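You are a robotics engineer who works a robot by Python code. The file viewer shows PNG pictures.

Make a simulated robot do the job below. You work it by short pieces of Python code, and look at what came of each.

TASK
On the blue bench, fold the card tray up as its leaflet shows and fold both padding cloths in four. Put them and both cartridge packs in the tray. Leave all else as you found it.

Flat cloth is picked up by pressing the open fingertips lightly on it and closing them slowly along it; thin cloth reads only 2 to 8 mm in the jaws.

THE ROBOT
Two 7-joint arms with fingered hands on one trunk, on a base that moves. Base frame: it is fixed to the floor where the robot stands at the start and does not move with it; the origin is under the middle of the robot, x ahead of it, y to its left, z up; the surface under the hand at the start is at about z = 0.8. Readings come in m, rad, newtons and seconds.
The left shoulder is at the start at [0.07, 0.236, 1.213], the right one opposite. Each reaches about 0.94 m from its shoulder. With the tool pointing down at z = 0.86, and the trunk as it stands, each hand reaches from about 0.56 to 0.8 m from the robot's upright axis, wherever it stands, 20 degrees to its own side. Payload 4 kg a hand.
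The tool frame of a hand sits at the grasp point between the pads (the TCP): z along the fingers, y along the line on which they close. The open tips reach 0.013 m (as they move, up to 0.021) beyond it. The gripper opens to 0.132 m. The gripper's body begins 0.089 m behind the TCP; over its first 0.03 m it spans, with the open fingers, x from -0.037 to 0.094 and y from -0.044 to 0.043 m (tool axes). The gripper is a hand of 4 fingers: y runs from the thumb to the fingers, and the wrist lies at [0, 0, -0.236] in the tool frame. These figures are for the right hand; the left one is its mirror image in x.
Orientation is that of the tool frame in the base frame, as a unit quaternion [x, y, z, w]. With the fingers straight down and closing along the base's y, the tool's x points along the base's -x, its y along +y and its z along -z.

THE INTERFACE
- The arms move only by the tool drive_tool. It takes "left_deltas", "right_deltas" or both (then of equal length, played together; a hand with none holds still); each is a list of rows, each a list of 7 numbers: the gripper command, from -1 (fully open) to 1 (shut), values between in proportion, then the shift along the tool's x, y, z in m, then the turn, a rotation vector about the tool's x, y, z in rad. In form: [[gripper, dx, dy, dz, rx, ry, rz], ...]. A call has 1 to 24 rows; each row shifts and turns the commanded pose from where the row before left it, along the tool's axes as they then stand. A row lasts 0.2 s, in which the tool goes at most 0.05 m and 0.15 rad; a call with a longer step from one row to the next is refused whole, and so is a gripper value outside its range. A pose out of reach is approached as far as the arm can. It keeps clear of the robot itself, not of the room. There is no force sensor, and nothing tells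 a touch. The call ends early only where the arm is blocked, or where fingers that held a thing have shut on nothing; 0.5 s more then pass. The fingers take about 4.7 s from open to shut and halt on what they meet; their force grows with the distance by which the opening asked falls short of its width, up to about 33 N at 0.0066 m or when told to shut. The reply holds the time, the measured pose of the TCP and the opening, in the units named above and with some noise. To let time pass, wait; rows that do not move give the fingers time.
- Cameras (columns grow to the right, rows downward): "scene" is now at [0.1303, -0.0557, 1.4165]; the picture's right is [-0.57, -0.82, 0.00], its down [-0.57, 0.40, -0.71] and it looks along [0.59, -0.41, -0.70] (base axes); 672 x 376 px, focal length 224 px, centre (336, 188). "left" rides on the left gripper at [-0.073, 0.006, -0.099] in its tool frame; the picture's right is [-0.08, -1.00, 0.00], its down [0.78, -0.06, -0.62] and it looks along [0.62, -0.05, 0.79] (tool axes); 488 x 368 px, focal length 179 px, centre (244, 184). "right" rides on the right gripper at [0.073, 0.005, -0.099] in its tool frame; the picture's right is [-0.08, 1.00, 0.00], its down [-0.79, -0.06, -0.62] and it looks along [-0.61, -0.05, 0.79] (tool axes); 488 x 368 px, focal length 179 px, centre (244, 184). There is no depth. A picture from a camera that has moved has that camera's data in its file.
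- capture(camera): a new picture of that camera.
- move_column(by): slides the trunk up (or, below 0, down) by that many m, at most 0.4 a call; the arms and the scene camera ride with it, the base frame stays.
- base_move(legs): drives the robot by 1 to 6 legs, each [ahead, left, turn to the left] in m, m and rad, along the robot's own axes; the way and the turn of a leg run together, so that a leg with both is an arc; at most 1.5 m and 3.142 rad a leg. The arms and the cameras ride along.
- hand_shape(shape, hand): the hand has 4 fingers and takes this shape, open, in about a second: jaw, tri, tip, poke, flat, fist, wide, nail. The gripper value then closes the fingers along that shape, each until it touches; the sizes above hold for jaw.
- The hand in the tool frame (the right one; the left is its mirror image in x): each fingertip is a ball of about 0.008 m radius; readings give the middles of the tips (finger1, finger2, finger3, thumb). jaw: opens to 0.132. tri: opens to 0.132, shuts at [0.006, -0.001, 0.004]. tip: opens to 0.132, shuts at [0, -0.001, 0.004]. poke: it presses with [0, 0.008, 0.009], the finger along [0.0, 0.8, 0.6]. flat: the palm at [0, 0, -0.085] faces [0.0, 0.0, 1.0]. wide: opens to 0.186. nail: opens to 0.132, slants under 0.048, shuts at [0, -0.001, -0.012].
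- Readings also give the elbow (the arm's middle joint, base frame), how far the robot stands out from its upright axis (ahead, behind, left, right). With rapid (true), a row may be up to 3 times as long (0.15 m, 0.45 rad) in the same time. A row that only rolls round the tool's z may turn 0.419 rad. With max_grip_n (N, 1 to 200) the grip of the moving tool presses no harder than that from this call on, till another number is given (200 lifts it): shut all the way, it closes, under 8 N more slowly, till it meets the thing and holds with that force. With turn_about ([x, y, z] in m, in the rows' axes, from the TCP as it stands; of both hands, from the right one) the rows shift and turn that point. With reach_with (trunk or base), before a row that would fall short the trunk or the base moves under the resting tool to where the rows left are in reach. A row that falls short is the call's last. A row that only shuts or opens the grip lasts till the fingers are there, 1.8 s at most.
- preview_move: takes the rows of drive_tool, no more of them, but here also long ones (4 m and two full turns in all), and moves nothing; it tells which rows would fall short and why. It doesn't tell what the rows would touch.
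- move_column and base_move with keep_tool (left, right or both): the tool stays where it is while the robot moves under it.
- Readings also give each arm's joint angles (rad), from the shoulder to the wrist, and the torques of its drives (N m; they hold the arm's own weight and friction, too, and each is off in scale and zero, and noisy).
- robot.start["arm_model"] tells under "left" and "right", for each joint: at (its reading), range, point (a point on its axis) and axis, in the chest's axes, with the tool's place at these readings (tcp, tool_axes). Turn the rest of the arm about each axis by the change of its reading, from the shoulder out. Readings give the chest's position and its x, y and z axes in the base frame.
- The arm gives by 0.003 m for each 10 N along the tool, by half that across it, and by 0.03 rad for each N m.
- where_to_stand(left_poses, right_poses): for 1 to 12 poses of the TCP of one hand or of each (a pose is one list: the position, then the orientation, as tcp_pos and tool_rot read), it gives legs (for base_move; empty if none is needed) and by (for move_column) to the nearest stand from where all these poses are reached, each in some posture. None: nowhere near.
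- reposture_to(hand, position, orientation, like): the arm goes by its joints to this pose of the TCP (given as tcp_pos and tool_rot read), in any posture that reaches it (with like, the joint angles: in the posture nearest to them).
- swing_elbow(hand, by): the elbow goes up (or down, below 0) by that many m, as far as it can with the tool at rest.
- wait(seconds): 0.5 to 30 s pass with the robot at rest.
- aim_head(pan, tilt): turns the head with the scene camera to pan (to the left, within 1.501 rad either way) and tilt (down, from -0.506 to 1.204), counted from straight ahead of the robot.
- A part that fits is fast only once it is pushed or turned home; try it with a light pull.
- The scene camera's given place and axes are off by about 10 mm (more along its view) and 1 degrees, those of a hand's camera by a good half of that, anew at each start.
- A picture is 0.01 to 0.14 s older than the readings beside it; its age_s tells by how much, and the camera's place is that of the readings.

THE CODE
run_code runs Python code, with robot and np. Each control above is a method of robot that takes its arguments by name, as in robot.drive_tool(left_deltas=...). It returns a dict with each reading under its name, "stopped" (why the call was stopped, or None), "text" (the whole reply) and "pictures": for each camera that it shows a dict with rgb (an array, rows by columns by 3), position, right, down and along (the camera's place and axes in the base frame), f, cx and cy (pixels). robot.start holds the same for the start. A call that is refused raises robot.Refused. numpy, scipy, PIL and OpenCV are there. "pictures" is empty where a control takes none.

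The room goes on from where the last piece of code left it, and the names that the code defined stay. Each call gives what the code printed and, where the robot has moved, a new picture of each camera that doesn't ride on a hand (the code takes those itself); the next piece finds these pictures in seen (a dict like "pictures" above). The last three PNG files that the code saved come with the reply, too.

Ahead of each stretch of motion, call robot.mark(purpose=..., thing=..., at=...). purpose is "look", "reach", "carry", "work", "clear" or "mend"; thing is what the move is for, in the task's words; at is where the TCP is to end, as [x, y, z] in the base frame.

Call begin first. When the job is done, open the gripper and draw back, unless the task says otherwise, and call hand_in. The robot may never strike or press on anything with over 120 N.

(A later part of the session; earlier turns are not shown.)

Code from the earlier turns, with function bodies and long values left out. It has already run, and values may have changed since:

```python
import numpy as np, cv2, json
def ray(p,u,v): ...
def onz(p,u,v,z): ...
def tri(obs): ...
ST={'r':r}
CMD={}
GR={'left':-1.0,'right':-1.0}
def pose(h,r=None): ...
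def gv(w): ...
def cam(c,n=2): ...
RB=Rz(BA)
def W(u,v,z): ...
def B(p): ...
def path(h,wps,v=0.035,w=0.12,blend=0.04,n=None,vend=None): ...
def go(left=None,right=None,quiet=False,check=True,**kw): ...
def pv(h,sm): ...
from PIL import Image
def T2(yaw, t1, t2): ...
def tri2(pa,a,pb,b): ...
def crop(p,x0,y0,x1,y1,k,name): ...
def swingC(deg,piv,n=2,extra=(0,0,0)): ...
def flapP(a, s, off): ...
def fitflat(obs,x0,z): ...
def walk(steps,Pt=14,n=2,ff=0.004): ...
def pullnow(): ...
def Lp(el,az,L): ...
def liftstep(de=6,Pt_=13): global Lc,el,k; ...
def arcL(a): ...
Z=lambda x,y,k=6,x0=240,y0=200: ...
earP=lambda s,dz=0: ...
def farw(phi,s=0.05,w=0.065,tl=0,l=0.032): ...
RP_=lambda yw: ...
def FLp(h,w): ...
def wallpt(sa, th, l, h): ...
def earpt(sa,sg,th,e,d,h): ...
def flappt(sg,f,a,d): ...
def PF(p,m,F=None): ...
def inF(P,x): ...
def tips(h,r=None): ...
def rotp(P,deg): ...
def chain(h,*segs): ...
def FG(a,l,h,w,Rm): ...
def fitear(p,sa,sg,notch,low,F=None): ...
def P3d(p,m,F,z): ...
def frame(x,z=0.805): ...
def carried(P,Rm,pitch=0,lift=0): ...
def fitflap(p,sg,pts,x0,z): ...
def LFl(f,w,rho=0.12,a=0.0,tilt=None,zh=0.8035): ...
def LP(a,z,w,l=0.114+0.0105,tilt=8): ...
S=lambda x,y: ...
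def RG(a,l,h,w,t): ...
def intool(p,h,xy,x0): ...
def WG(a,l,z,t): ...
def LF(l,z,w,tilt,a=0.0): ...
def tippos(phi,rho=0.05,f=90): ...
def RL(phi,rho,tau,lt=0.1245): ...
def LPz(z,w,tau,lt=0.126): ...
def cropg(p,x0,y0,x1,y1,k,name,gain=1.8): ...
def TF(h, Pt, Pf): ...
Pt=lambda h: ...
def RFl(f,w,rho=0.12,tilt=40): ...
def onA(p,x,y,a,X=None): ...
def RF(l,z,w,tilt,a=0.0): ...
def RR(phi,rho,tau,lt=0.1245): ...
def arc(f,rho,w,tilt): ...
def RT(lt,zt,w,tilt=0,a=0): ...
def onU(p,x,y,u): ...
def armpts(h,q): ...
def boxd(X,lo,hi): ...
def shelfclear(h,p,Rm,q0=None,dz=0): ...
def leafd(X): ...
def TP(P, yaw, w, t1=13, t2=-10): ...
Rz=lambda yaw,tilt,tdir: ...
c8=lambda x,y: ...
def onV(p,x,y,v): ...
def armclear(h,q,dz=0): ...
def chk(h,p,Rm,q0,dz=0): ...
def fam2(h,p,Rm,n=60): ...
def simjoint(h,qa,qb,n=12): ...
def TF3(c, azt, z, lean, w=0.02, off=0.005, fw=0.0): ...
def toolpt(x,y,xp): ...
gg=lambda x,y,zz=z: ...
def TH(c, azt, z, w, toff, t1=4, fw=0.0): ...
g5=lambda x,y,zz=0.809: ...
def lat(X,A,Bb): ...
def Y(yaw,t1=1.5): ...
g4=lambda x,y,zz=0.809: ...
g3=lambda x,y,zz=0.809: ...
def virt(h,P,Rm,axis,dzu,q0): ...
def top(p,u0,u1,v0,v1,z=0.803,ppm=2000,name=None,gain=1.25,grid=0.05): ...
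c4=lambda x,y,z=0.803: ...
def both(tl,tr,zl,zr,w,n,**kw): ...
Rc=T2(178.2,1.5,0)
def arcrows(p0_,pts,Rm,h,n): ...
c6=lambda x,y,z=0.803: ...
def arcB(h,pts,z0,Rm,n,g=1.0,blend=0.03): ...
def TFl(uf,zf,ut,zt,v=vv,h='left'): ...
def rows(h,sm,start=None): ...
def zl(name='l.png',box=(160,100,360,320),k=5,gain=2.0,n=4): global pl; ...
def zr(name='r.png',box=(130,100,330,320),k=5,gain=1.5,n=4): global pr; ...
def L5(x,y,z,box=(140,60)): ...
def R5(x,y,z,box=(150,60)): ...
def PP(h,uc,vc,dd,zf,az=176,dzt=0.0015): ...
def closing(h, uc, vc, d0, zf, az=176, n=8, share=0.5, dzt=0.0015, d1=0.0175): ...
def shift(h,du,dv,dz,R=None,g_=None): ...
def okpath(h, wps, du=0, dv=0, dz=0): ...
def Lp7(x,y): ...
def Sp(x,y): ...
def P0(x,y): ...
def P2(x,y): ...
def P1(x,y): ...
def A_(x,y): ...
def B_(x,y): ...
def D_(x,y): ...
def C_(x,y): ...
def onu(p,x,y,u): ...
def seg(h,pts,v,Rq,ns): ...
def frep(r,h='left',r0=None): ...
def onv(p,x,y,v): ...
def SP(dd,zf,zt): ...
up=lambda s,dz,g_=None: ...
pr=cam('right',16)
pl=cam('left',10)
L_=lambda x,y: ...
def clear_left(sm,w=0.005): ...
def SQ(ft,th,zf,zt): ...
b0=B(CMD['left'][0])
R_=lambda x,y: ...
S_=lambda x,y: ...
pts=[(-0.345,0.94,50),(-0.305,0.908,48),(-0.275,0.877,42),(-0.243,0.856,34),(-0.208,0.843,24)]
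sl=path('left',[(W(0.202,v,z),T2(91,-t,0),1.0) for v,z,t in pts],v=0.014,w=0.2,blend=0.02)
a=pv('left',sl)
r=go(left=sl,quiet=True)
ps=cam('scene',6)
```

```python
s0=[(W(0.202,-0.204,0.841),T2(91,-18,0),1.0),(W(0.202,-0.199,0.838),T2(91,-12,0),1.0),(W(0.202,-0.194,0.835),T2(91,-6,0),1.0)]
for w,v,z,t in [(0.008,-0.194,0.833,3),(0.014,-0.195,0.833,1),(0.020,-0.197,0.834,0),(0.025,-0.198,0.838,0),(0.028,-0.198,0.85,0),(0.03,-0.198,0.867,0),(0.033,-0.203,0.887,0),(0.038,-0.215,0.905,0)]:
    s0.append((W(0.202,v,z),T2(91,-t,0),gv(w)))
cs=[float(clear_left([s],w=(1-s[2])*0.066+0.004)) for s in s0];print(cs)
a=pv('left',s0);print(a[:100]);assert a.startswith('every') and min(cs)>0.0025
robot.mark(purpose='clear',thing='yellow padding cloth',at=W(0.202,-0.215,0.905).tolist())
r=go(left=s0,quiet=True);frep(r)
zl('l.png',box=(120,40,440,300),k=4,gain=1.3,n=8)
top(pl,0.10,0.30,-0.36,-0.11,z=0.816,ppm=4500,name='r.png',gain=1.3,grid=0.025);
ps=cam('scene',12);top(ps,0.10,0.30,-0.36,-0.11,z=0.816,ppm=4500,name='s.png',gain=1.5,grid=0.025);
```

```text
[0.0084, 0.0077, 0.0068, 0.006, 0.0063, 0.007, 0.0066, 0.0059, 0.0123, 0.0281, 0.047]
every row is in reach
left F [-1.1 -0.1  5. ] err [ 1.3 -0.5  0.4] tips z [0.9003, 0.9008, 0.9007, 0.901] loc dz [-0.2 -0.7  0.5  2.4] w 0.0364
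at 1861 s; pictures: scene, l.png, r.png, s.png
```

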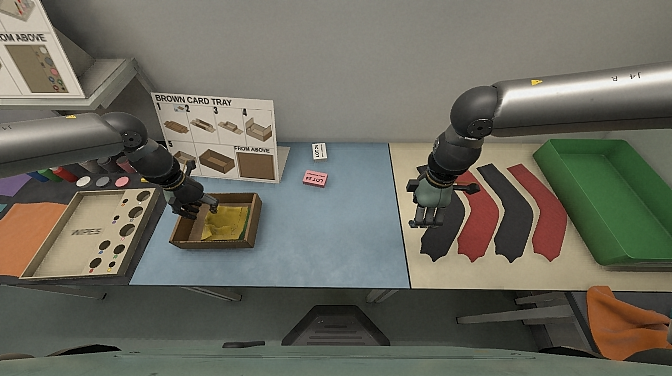

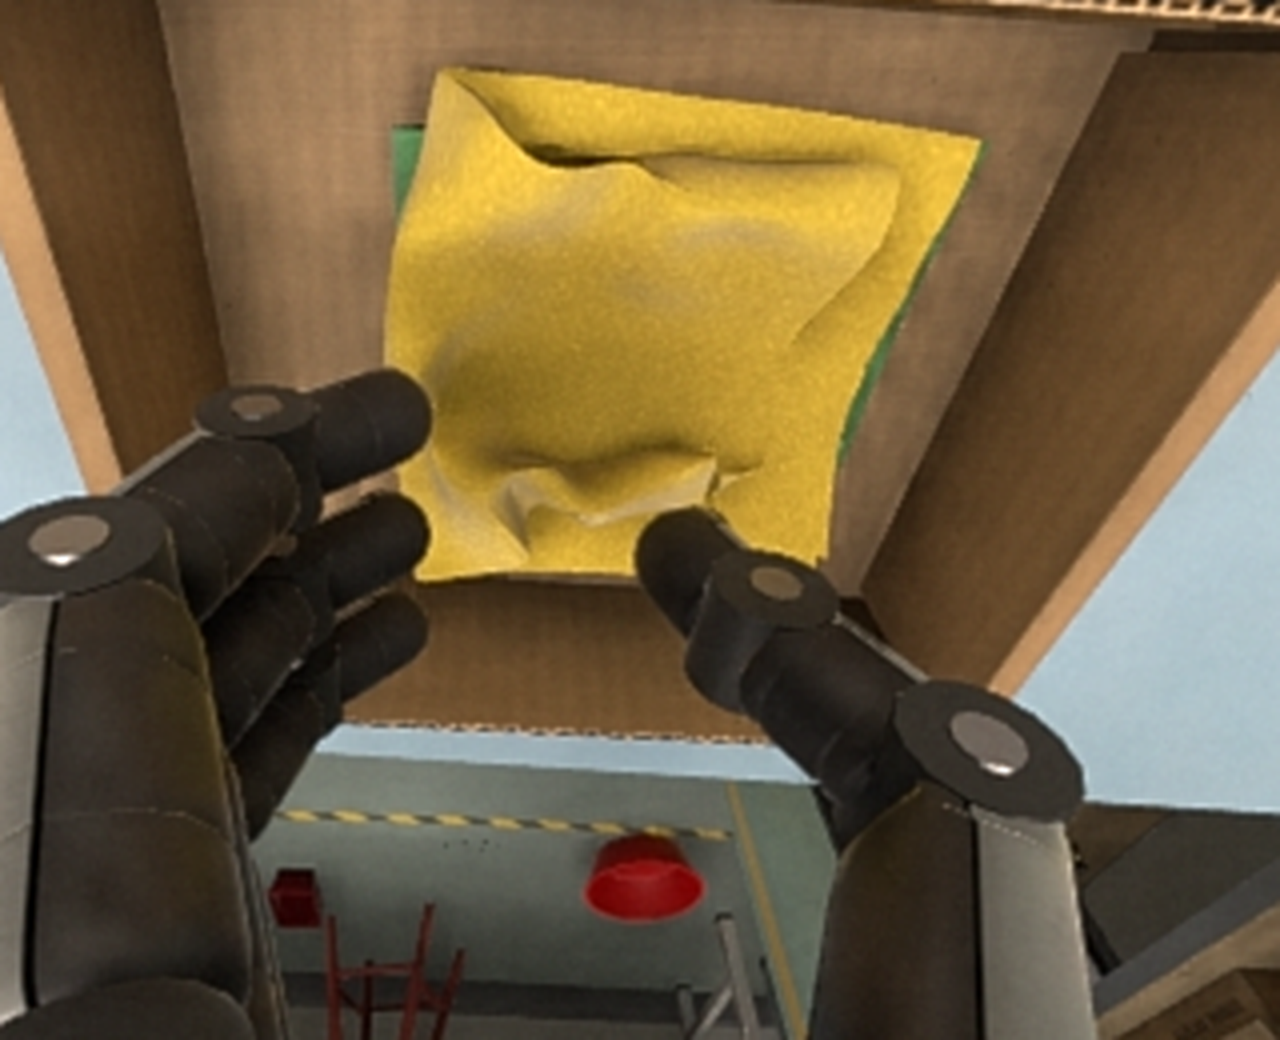

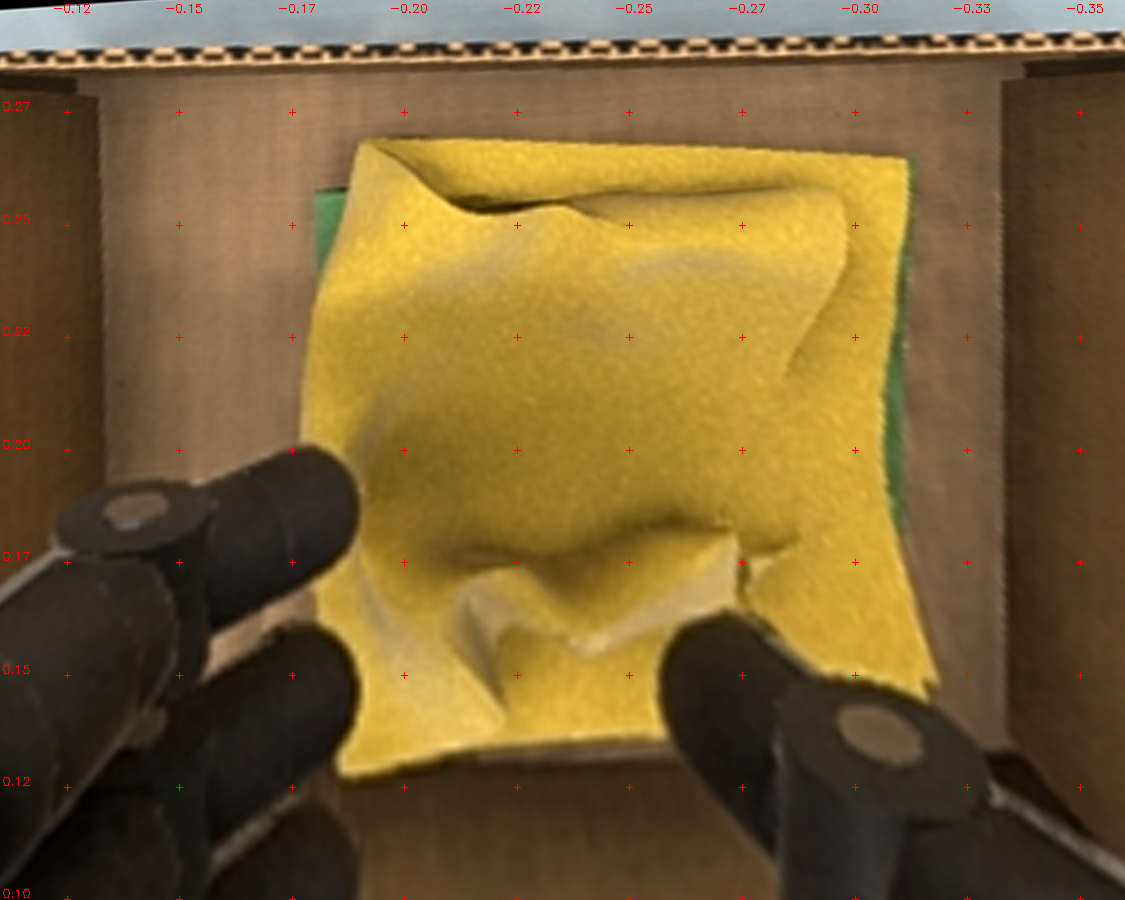

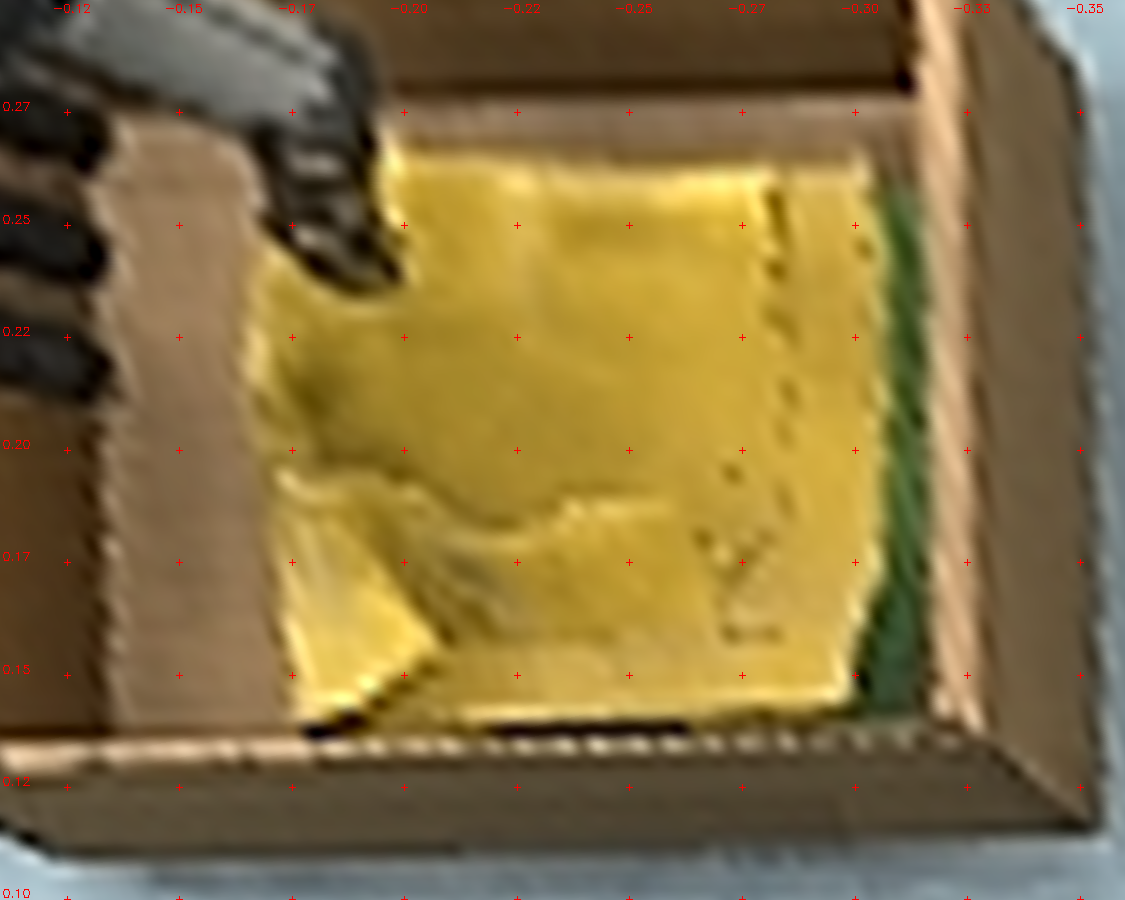

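```python
robot.mark(purpose='mend',thing='yellow padding cloth, smooth its top layer',at=W(0.176,-0.224,0.825).tolist())
def ST2(f,t,zf,zt): return TF('left',W(t[0],t[1],zt),W(f[0],f[1],zf))
F0=(0.186,-0.190);T0=(0.166,-0.257)
sl=path('left',[ST2(F0,T0,0.885,0.885),ST2(F0,T0,0.856,0.856)],v=0.014,w=0.1,blend=0.015)
a=pv('left',sl);print(len(sl),a[:100]);assert a.startswith('every')
r=go(left=sl,quiet=True);rl1=r;plA=pl
zl('l.png',box=(160,70,400,260),k=5,gain=1.5,n=10)
ps=cam('scene',12);top(ps,0.10,0.30,-0.36,-0.11,z=0.816,ppm=4500,name='s.png',gain=1.5,grid=0.025);
print(np.round([B(t) for t in tips('left')],4))
```

```text
8 every row is in reach
[[ 0.2091 -0.1961  0.8562]
 [ 0.1871 -0.1896  0.8552]
 [ 0.1647 -0.1835  0.8557]
 [ 0.1677 -0.2559  0.8553]]
at 1863 s; pictures: scene, l.png, s.png
```

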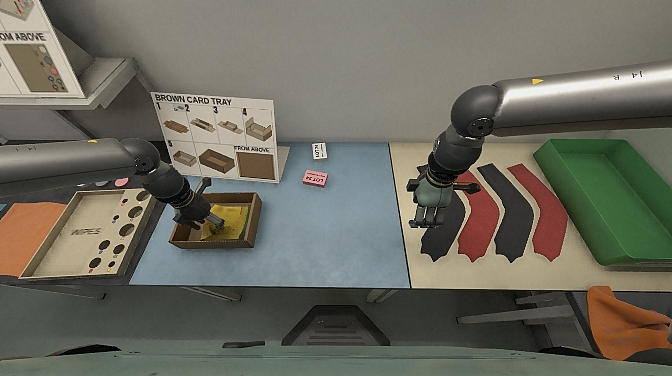

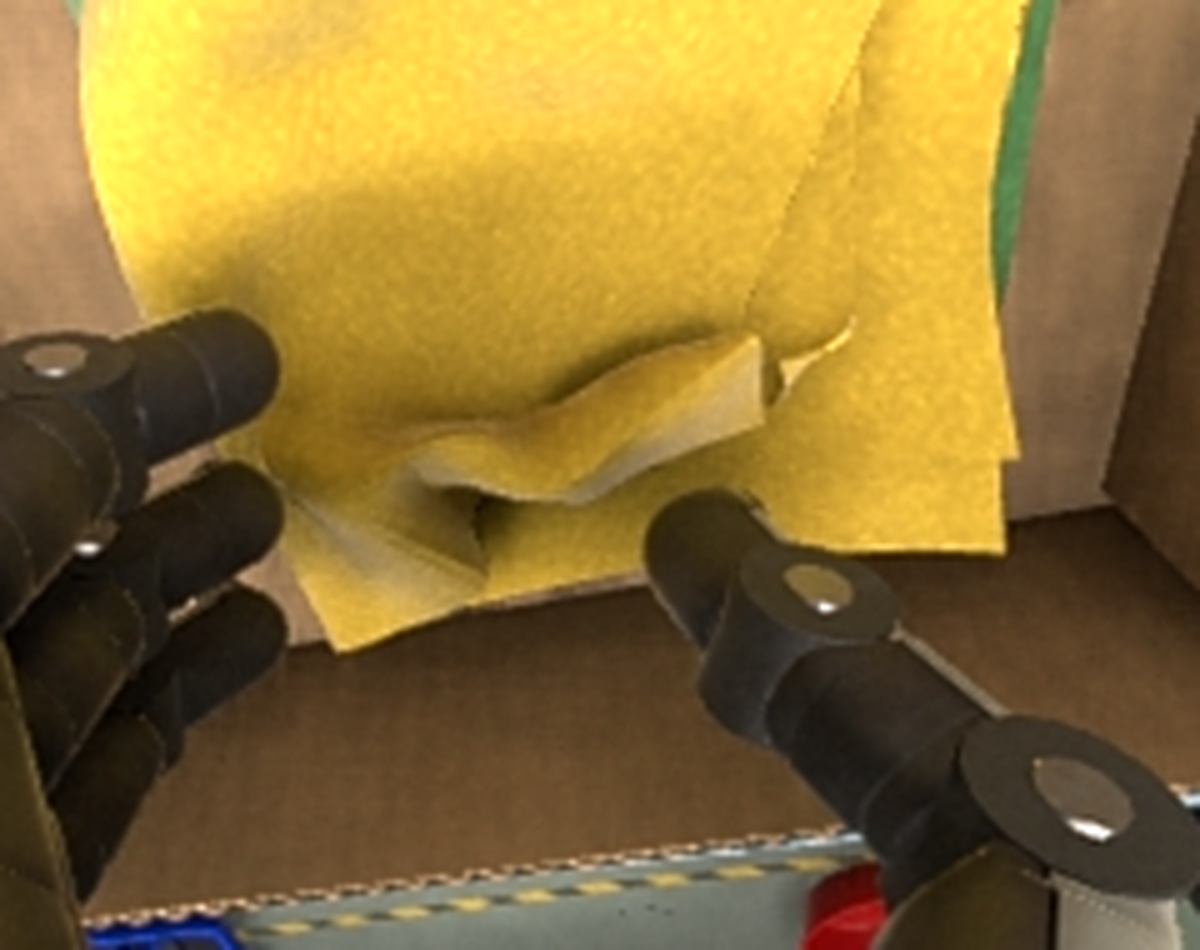

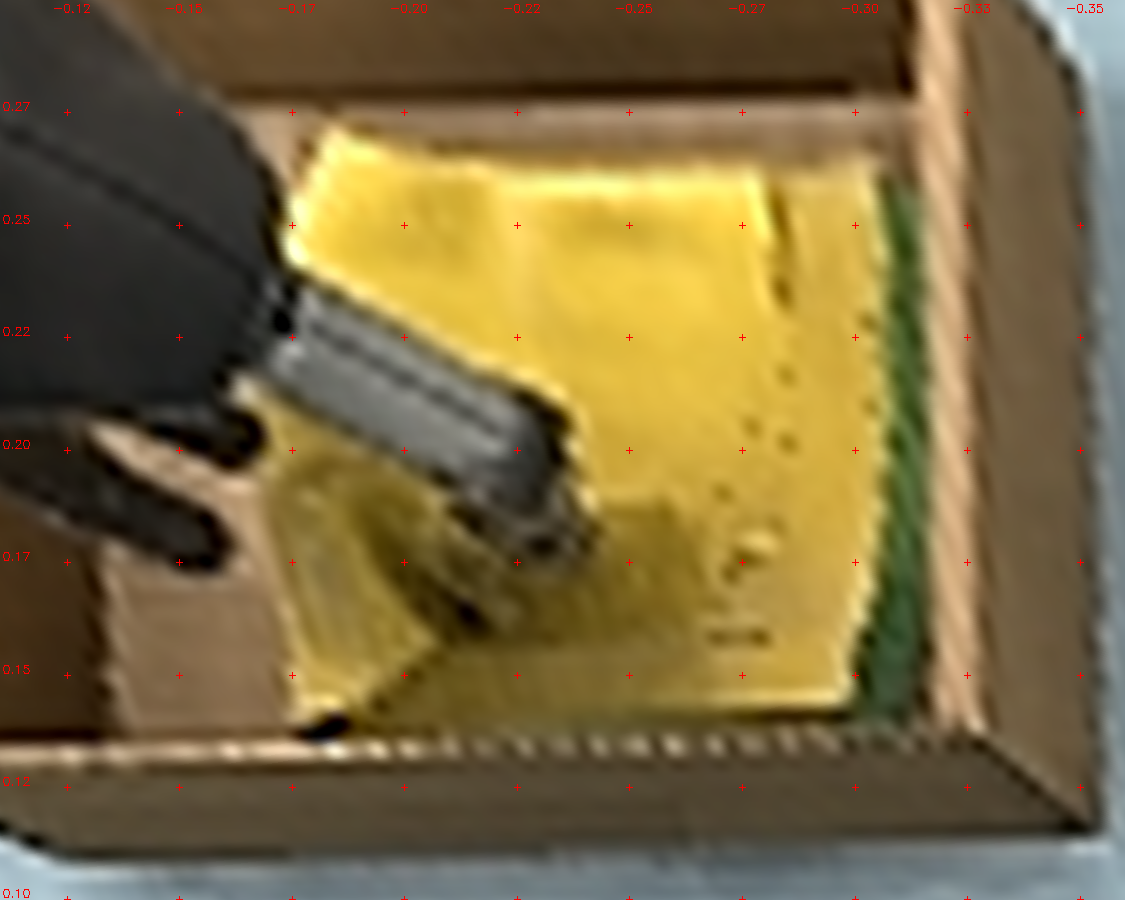

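```python
N_=lambda x,y:(pl,160+x/5-.4,70+y/5-.4)
O_=lambda x,y:(plA,120+x/4-.38,40+y/4-.38)
for n_,a,b in [('tent end',(757,337),(715,458)),('mid edge',(578,503),(590,524)),('left top',(420,465),(510,490)),('pleat',(485,575),(527,555)),('nose',(338,652),(418,580)),('D',(852,325),(760,467))]:
    X,e=tri([N_(*a),O_(*b)]);print(n_,np.round(B(X),3),e)
for n_,a in [('A',(763,425)),('B',(1005,552)),('C',(1017,458))]:
    print(n_,[np.round(B(onz(*N_(*a),z)),3).tolist() for z in (0.82,0.83)])
```

```text
tent end [ 0.179 -0.275  0.812] [array([ 0. , -0.2]), array([-0.1,  0.1])]
mid edge [ 0.155 -0.24   0.816] [array([-0.1, -0.5]), array([0. , 0.4])]
left top [ 0.171 -0.214  0.823] [array([0.1, 1.5]), array([ 0.2, -1.1])]
pleat [ 0.148 -0.221  0.825] [array([-0.1, -0.2]), array([0. , 0.1])]
nose [ 0.133 -0.187  0.823] [array([-0.2, -0.5]), array([0.1, 0.4])]
D [ 0.169 -0.296  0.796] [array([-0.1,  0.3]), array([ 0.1, -0.2])]
A [[0.166, -0.273, 0.82], [0.172, -0.271, 0.83]]
B [[0.129, -0.318, 0.82], [0.138, -0.312, 0.83]]
C [[0.15, -0.317, 0.82], [0.157, -0.311, 0.83]]
at 1863 s; pictures: none, as the robot has not moved
```

```python
F0=(0.187,-0.192);T0=(0.173,-0.263)
sl=[ST2(F0,T0,z,z) for z in (0.85,0.841,0.832,0.825,0.821)]
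r=go(left=sl,quiet=True);frep(r)
zl('l.png',box=(160,70,420,260),k=5,gain=1.6,n=6)
```

```text
left F [ 0.  -0.3  3.7] err [ 1.1 -0.6  1.5] tips z [0.8223, 0.8225, 0.8224, 0.8231] loc dz [ 0.8 -0.4  0.1 -1.2] w 0.0546
at 1864 s; pictures: scene, l.png
```

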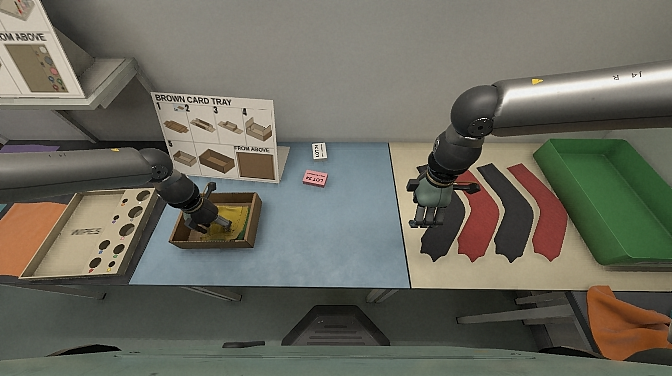

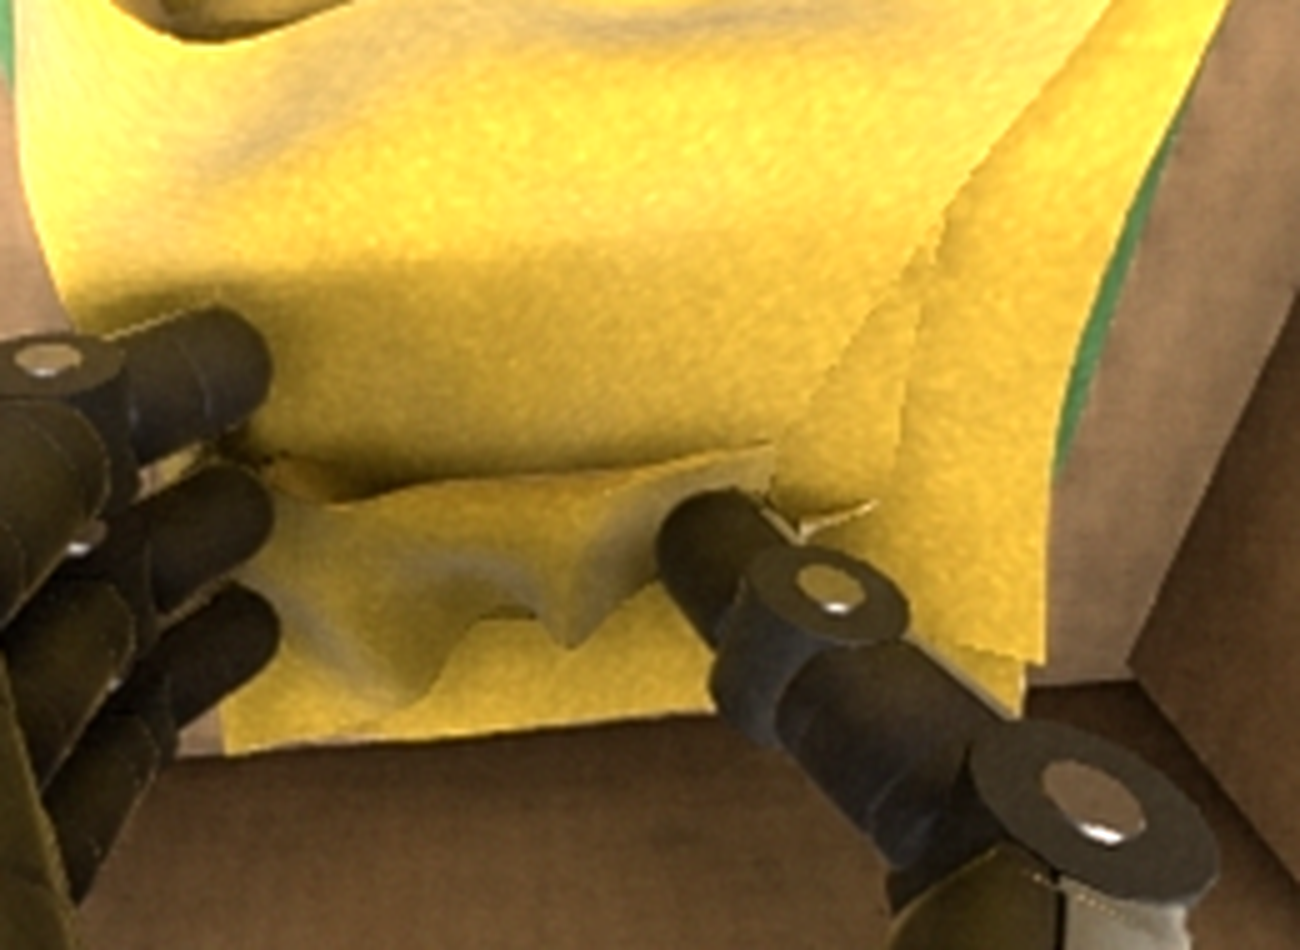

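```python
Ts=[(0.173-0.0028*i,-0.263-0.003*i) for i in range(1,6)]
sl=[ST2(F0,t,0.8212,0.8213) for t in Ts]
r=go(left=sl,quiet=True);frep(r)
print(np.round([B(t) for t in tips('left')],4))
zl('l.png',box=(160,70,420,260),k=5,gain=1.6,n=6)
```

```text
left F [0.7 0.2 1.1] err [ 0.7 -0.3  0.3] tips z [0.821, 0.8221, 0.8217, 0.8224] loc dz [ 1.1 -0.9  0.  -1.4] w 0.0762
[[ 0.2103 -0.1971  0.821 ]
 [ 0.1874 -0.1915  0.8221]
 [ 0.1658 -0.1852  0.8217]
 [ 0.1593 -0.2808  0.8224]]
at 1866 s; pictures: scene, l.png
```

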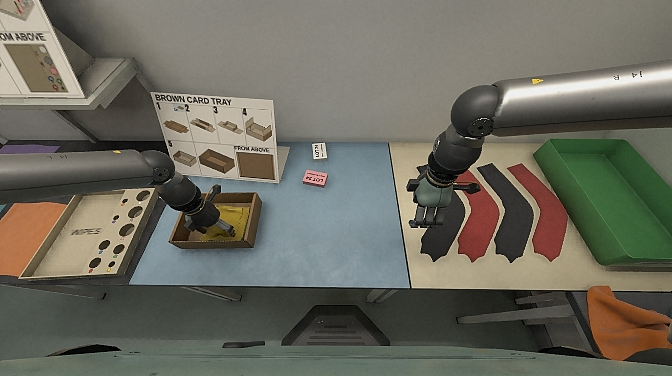

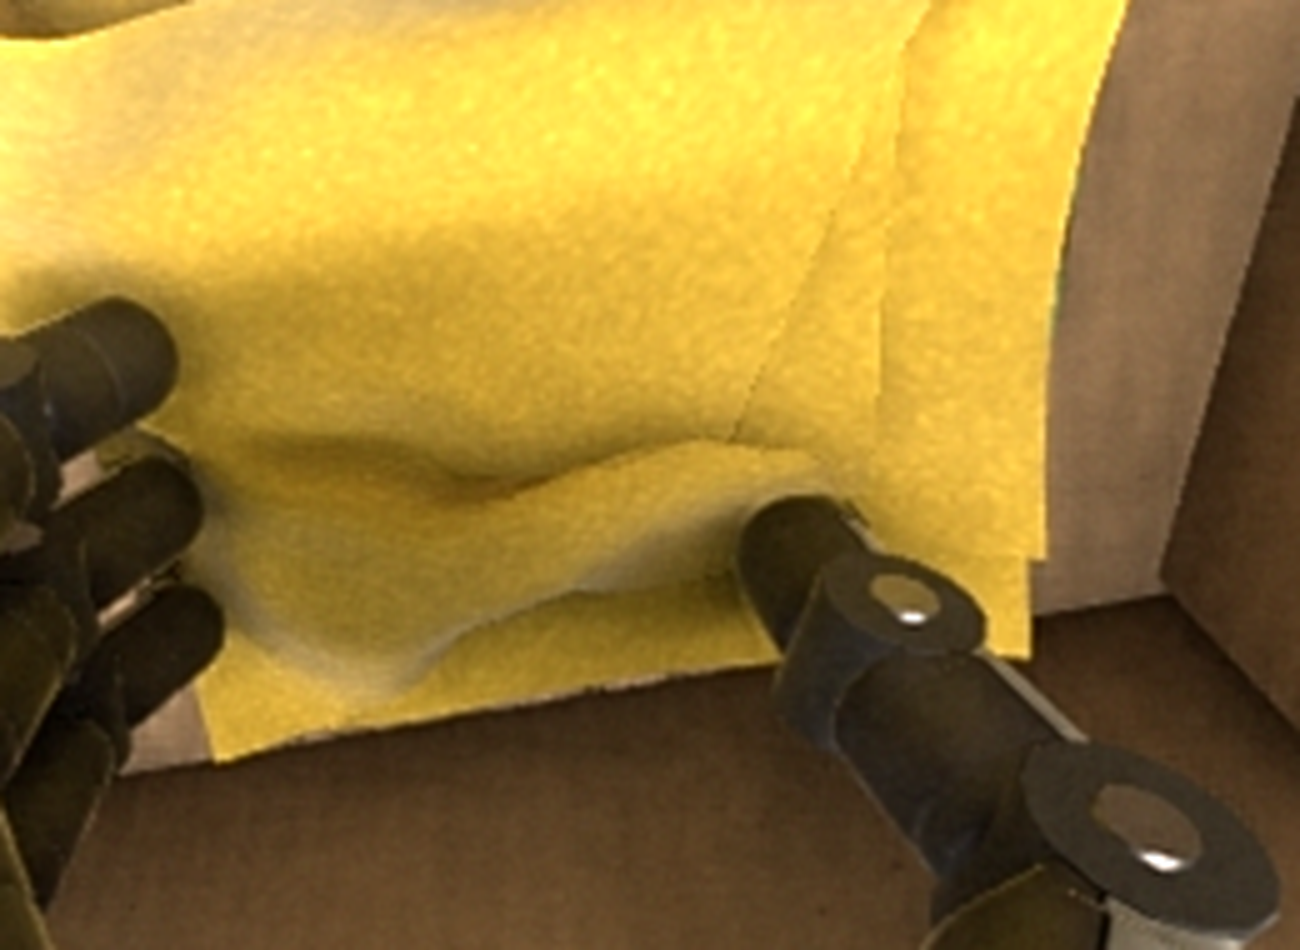

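```python
Ts=[(0.159-0.0024*i,-0.278-0.0028*i) for i in range(1,5)]
sl=[ST2(F0,t,0.8205,0.8212) for t in Ts]
r=go(left=sl,quiet=True);frep(r)
print(np.round([B(t) for t in tips('left')],4))
zl('l.png',box=(140,50,420,260),k=5,gain=1.5,n=6)
```

```text
left F [ 1.1  0.2 -0.6] err [ 1.3  0.5 -0.3] tips z [0.8197, 0.8188, 0.8203, 0.8213] loc dz [ 0.9  0.9 -0.2 -0.8] w 0.0855
[[ 0.2102 -0.1996  0.8197]
 [ 0.189  -0.192   0.8188]
 [ 0.1665 -0.1842  0.8203]
 [ 0.1496 -0.292   0.8213]]
at 1867 s; pictures: scene, l.png
```

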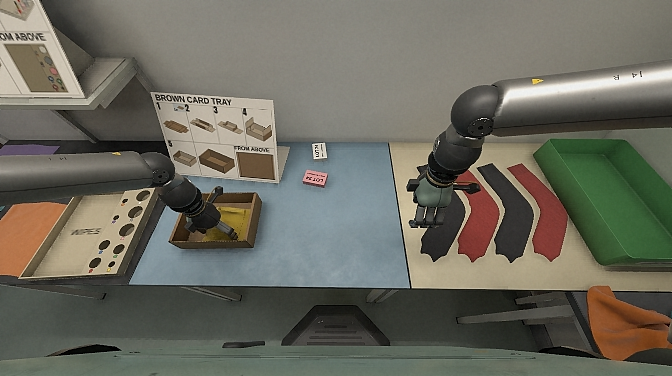

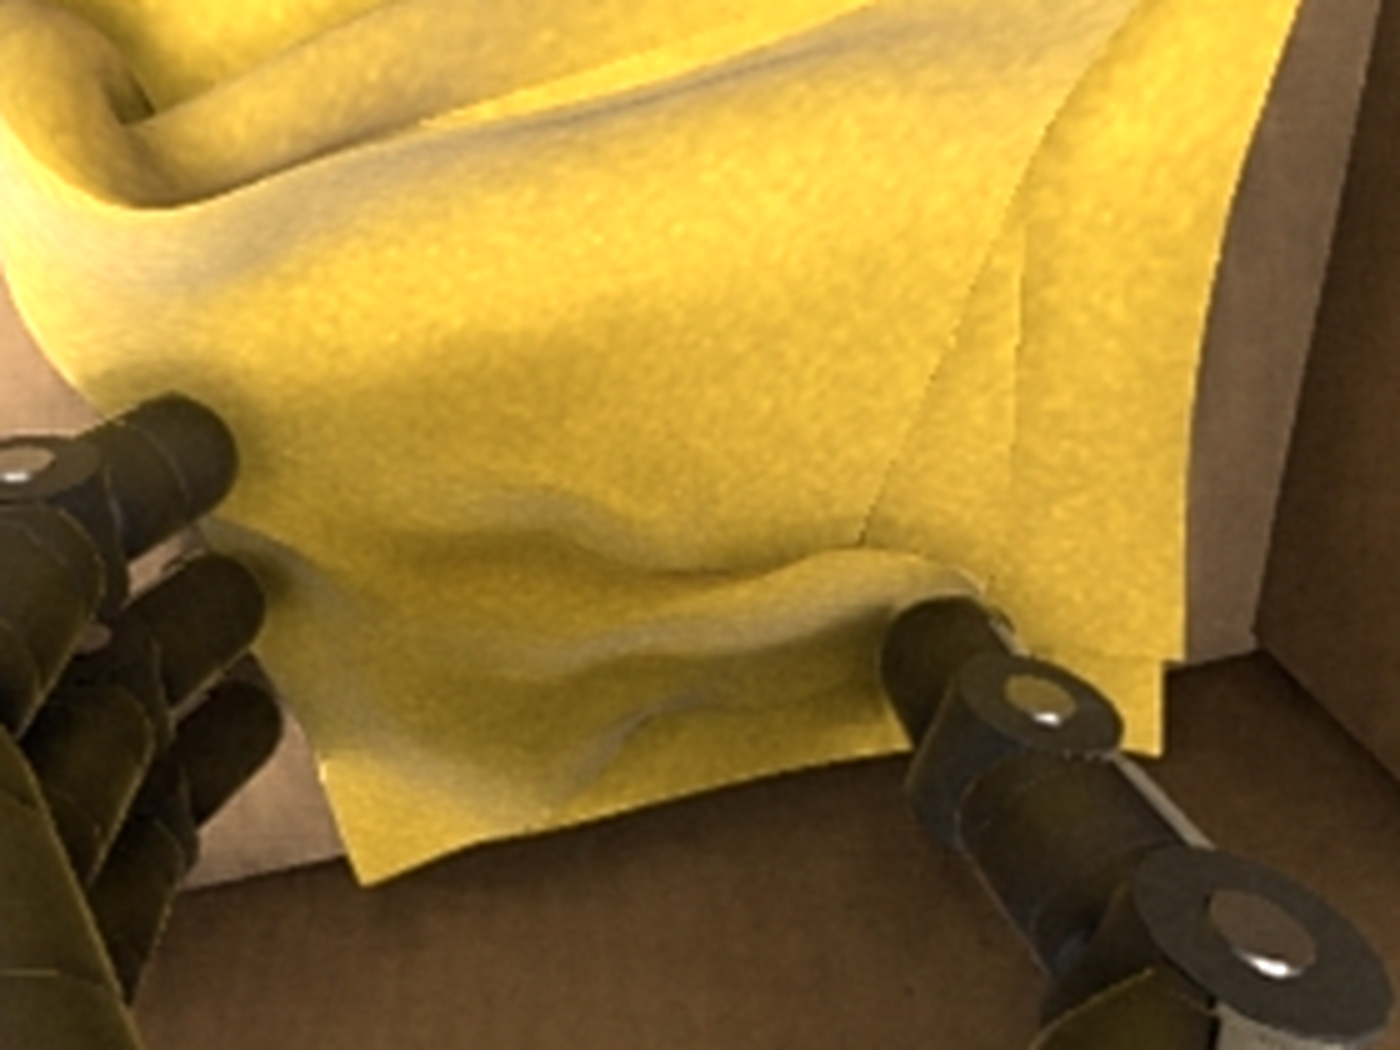

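```python
robot.mark(purpose='clear',thing='yellow padding cloth',at=W(0.18,-0.24,0.90).tolist())
p,Rm=CMD['left'];g_=GR['left']
sl=[(p+np.array([0,0,dz]),Rm,g_) for dz in (0.005,0.013,0.027,0.045,0.062,0.075)]
try: r=go(left=sl,quiet=True)
except RuntimeError as e: print(e)
print(np.round(B(CMD['left'][0]),3))
zl('l.png',box=(120,10,440,260),k=4,gain=1.3,n=8)
top(pl,0.10,0.30,-0.36,-0.11,z=0.816,ppm=4500,name='r.png',gain=1.3,grid=0.025);
ps=cam('scene',12);top(ps,0.10,0.30,-0.36,-0.11,z=0.816,ppm=4500,name='s.png',gain=1.5,grid=0.025);
```

```text
[ 0.168 -0.24   0.9  ]
at 1869 s; pictures: scene, l.png, r.png, s.png
```

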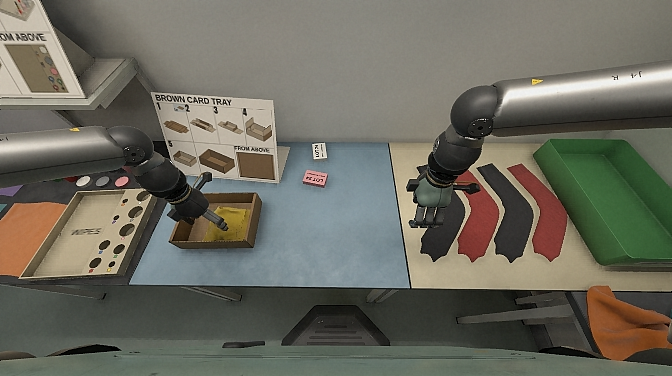

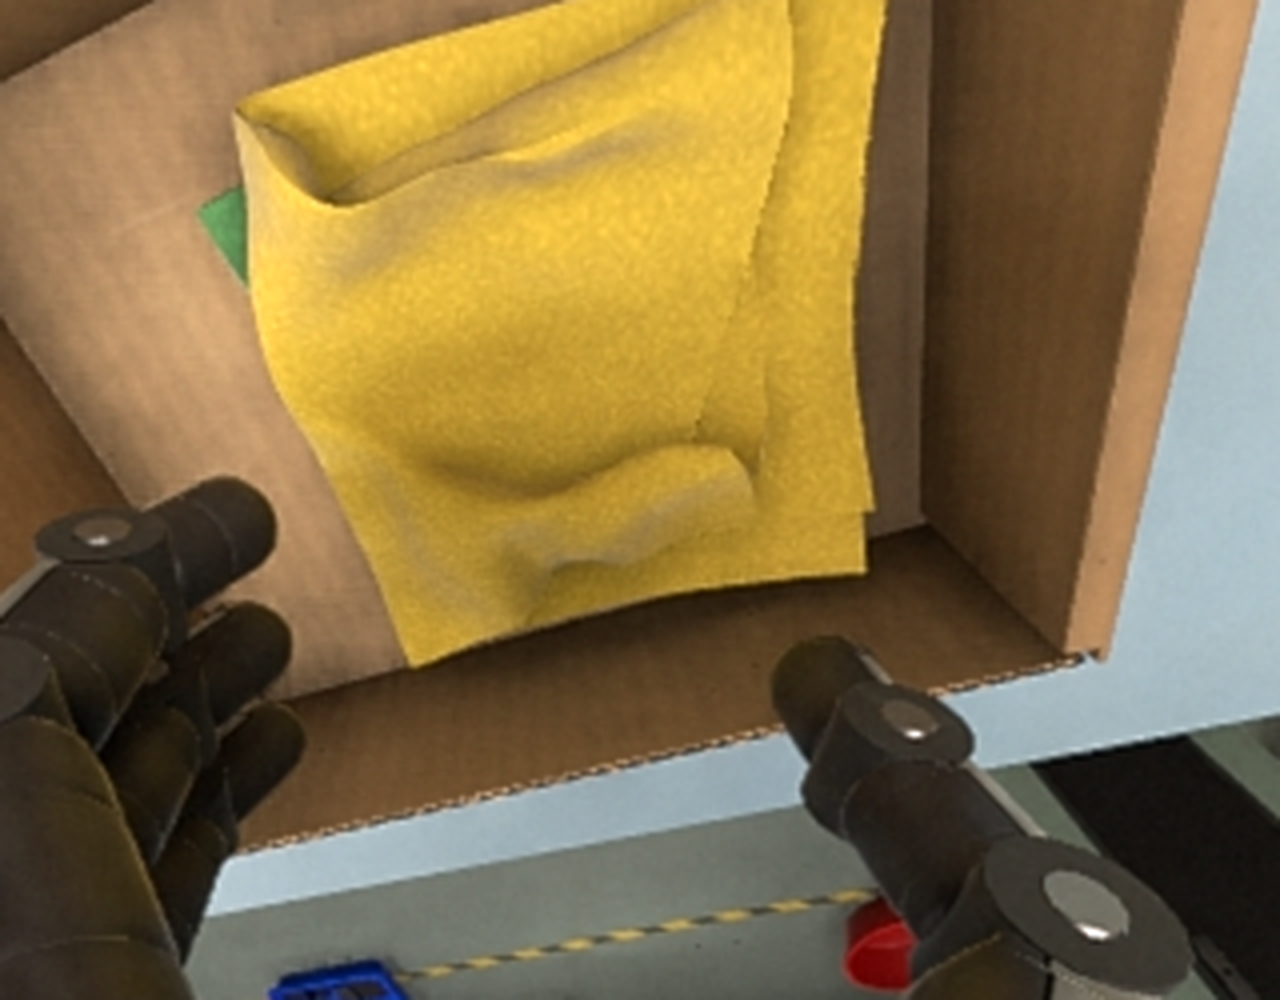

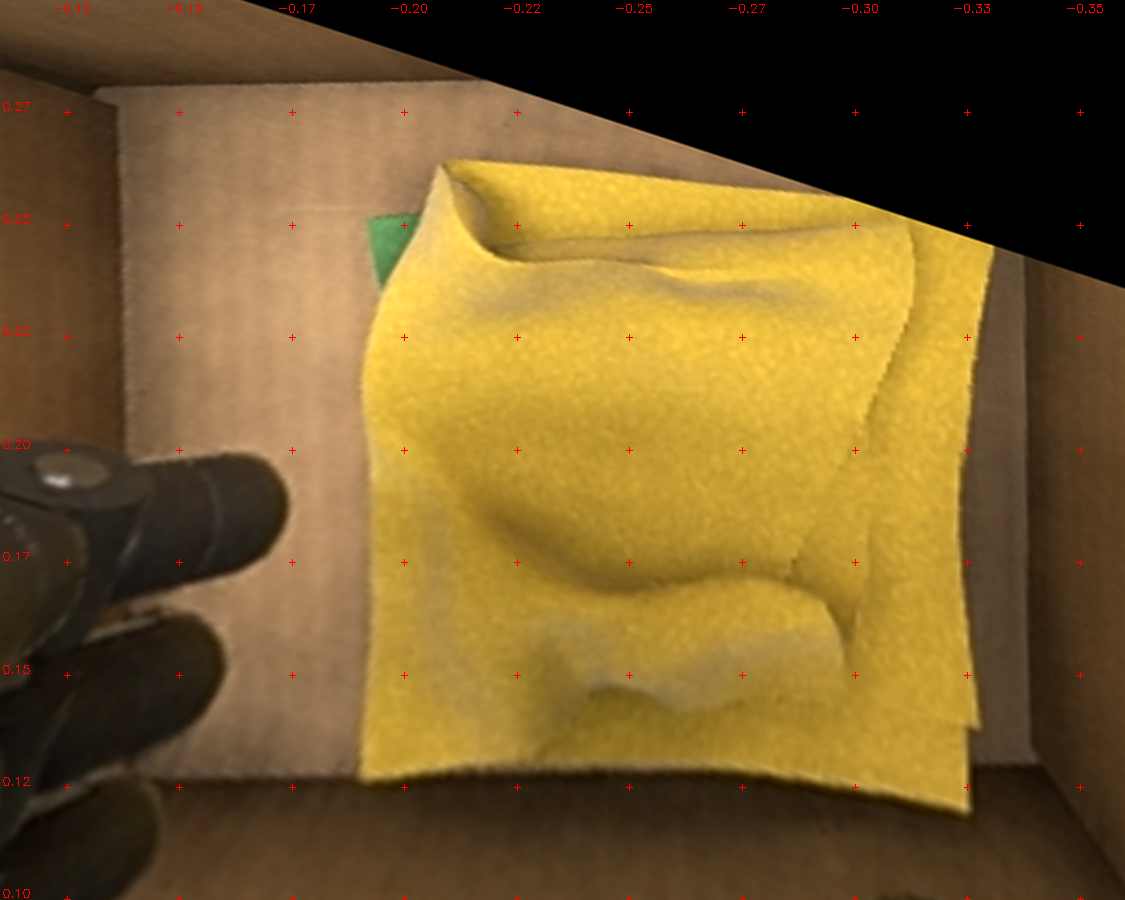

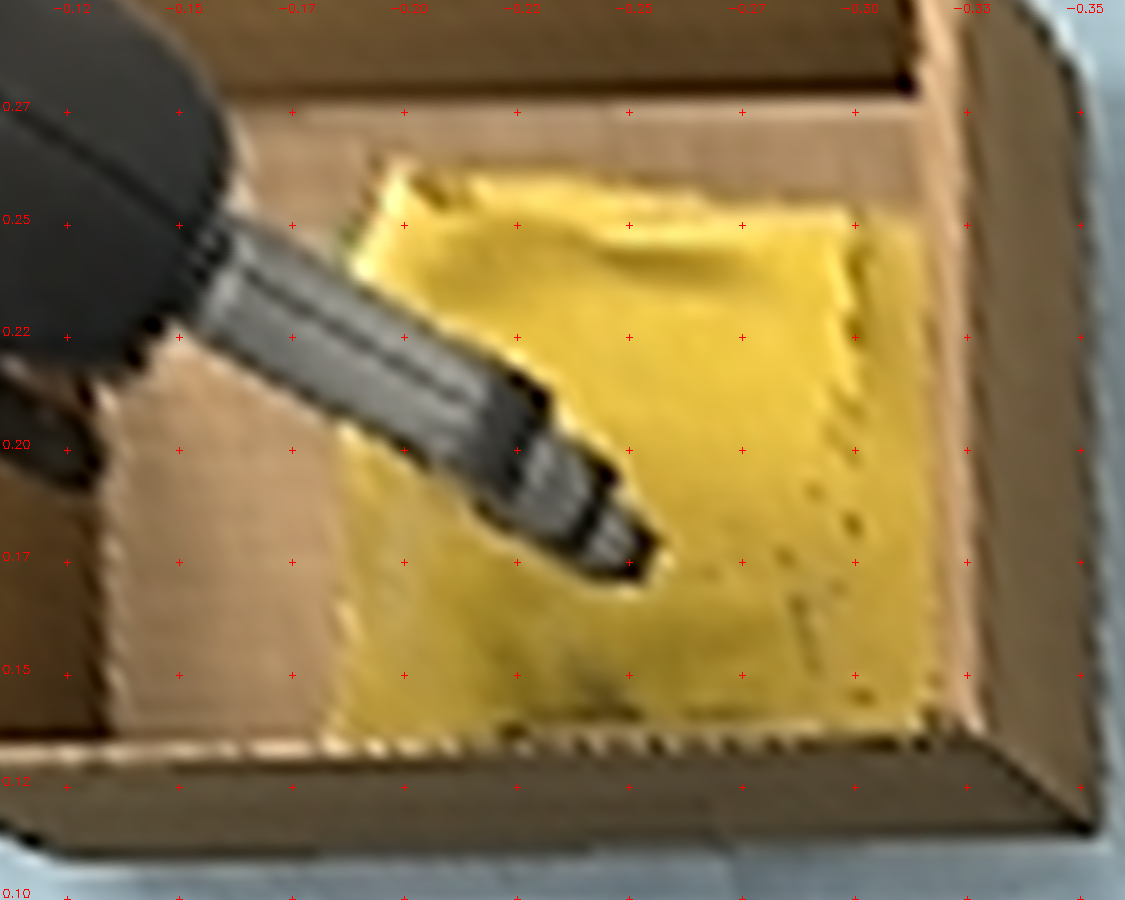

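```python
ps=cam('scene',16)
top(ps,0.33,0.60,-0.63,-0.44,z=0.824,ppm=4000,name='s.png',gain=1.1,grid=0.025);
R167=T2(167,1.5,0)
for u in (0.37,0.39,0.40):
    print(u,okpath('left',[(W(0.30,-0.45,0.93),T2(130,0,0)),(W(u,-0.54,0.88),R167),(W(u,-0.54,0.818),R167)]))
print(ST['r']['stands out'],ST['r']['robot x, y, heading'],B(np.r_[ST['r']['robot x, y, heading'][:2],0]))
# finger joint outline from the last left picture
p,Rm=pose('left')
def tool_on_x(pp,x,y,xt):
    o,d=ray(pp,x,y);ot=Rm.T@(o-p);dt=Rm.T@d;return ot+dt*(xt-ot[0])/dt[0]
print(ST['r']['left_gripper_width'],np.round(ST['r']['left_fingertips'],3).tolist())
for n_,x,y,xt in [('thumb DIP',905,718,-0.009),('thumb PIP',1088,905,-0.011),('thumb PIP out',1190,940,-0.011),('f DIP',98,535,-0.032),('f DIP out',37,540,-0.032)]:
    print(n_,np.round(tool_on_x(pl,120+x/4,10+y/4,xt),3))
```

```text
0.37 ok
0.39 ok
0.4 ok
[0.53, 0.29, 0.62, 0.54] [-0.1276, -0.3695, -0.153] [-0.2597 -0.6276  0.    ]
0.0874 [[-0.023, 0.051, 0.005], [-0.001, 0.051, 0.006], [0.023, 0.05, 0.005], [0.0, -0.054, 0.003]]
thumb DIP [-0.009 -0.057 -0.014]
thumb PIP [-0.011 -0.062 -0.049]
thumb PIP out [-0.011 -0.07  -0.053]
f DIP [-0.032  0.059 -0.014]
f DIP out [-0.032  0.066 -0.017]
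at 1869 s; pictures: scene, s.png
```

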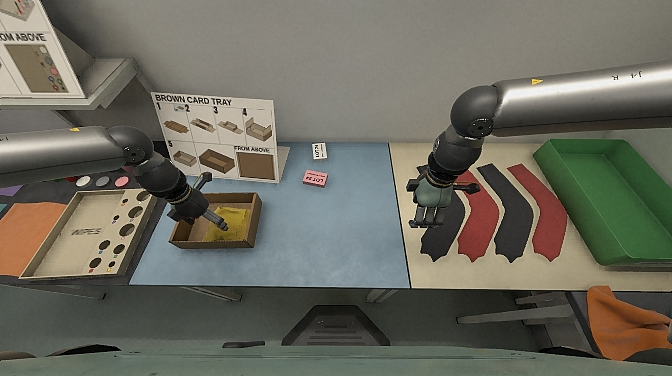

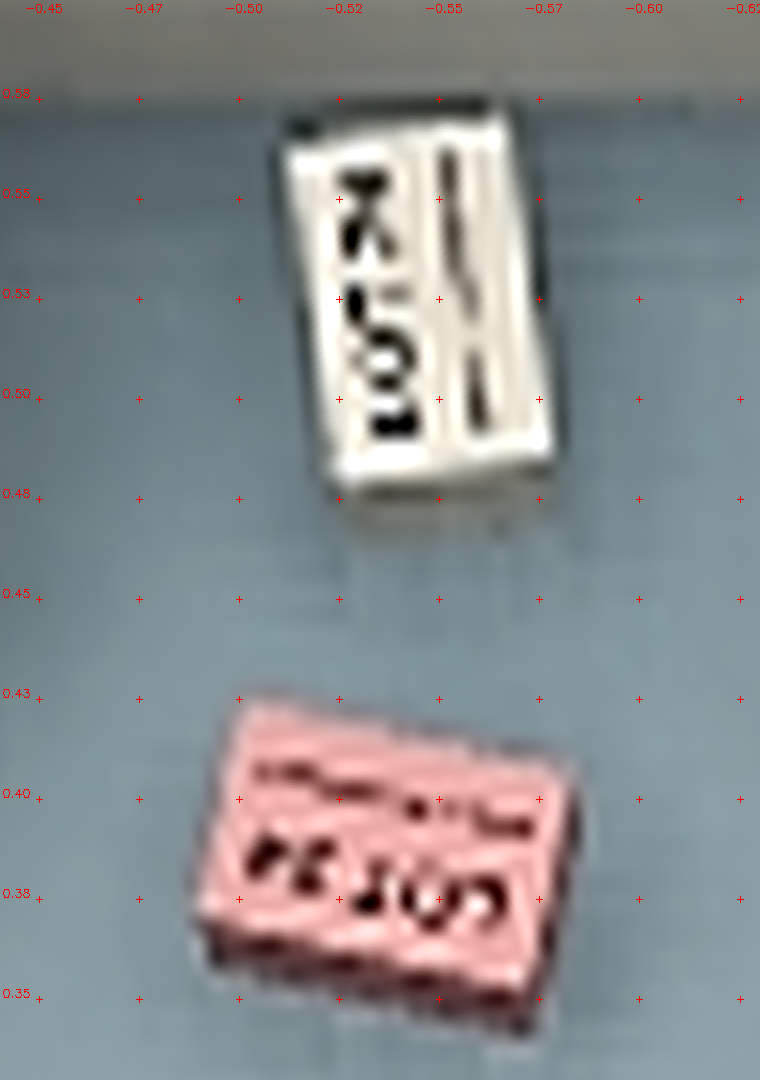

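```python
print(np.degrees(np.arctan2(RB[1,0],RB[0,0])),np.degrees(-0.153))
R97=T2(97,0,0)
def okp(h,wps,du,dv,dz=0):
    t=okpath(h,wps,du,dv,dz);return t
for du,dv,dz in [(0.12,0.10,0),(0.14,0.10,0),(0.14,0.14,0),(0.16,0.12,0),(0.12,0.10,0.1),(0.14,0.12,0.08)]:
    a=okp('right',[(W(0.40,-0.60,0.93),T2(130,0,0)),(W(0.515,-0.545,0.88),R97),(W(0.515,-0.545,0.817),R97)],du,dv,dz)
    b=okp('right',[(W(0.30,-0.45,0.93),Rc),(W(0.2,-0.2,0.92),Rc),(W(0.2,-0.2,0.83),Rc)],du,dv,dz)
    print(du,dv,dz,'|',a,'|',b)
im=np.clip(np.asarray(ps['rgb'],float)*2.2,0,255).astype(np.uint8)
Image.fromarray(im[270:376,130:480]).resize((350*4,106*4),Image.LANCZOS).save('s.png')
for (x,y) in [(240,299),(372,300),(283,345),(390,345),(318,305),(358,305)]:
    print((x,y),np.round(B(onz(ps,x,y,0.0)),3),np.round(B(onz(ps,x,y,0.25)),3))
```

```text
-9.33921206063242 -8.766254265501596
0.12 0.1 0 | ok | (row 14: the arm would meet the robot's body; short by 0.014 m and 0.0 rad;
0.14 0.1 0 | ok | (row 14: the arm would meet the robot's body; short by 0.014 m and 0.0 rad;
0.14 0.14 0 | ok | (row 14: the arm would meet the robot's body; short by 0.009 m and 0.0 rad;
0.16 0.12 0 | ok | (row 14: the arm would meet the robot's body; short by 0.004 m and 0.0 rad;
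0.12 0.1 0.1 | ok | (row 14: the arm would meet the robot's body; short by 0.018 m and 0.0 rad;
0.14 0.12 0.08 | ok | (row 15: joint 2, 5 at its end (1 is at the shoulder); short by 0.022 m and
(240, 299) [ 0.055 -0.03   0.   ] [ 0.027 -0.128  0.25 ]
(372, 300) [ 0.059 -0.839  0.   ] [ 0.031 -0.804  0.25 ]
(283, 345) [-0.173 -0.326  0.   ] [-0.163 -0.376  0.25 ]
(390, 345) [-0.165 -0.922  0.   ] [-0.157 -0.873  0.25 ]
(318, 305) [ 0.028 -0.51   0.   ] [ 0.005 -0.529  0.25 ]
(358, 305) [ 0.031 -0.752  0.   ] [ 0.007 -0.732  0.25 ]
at 1869 s; pictures: scene, s.png
```

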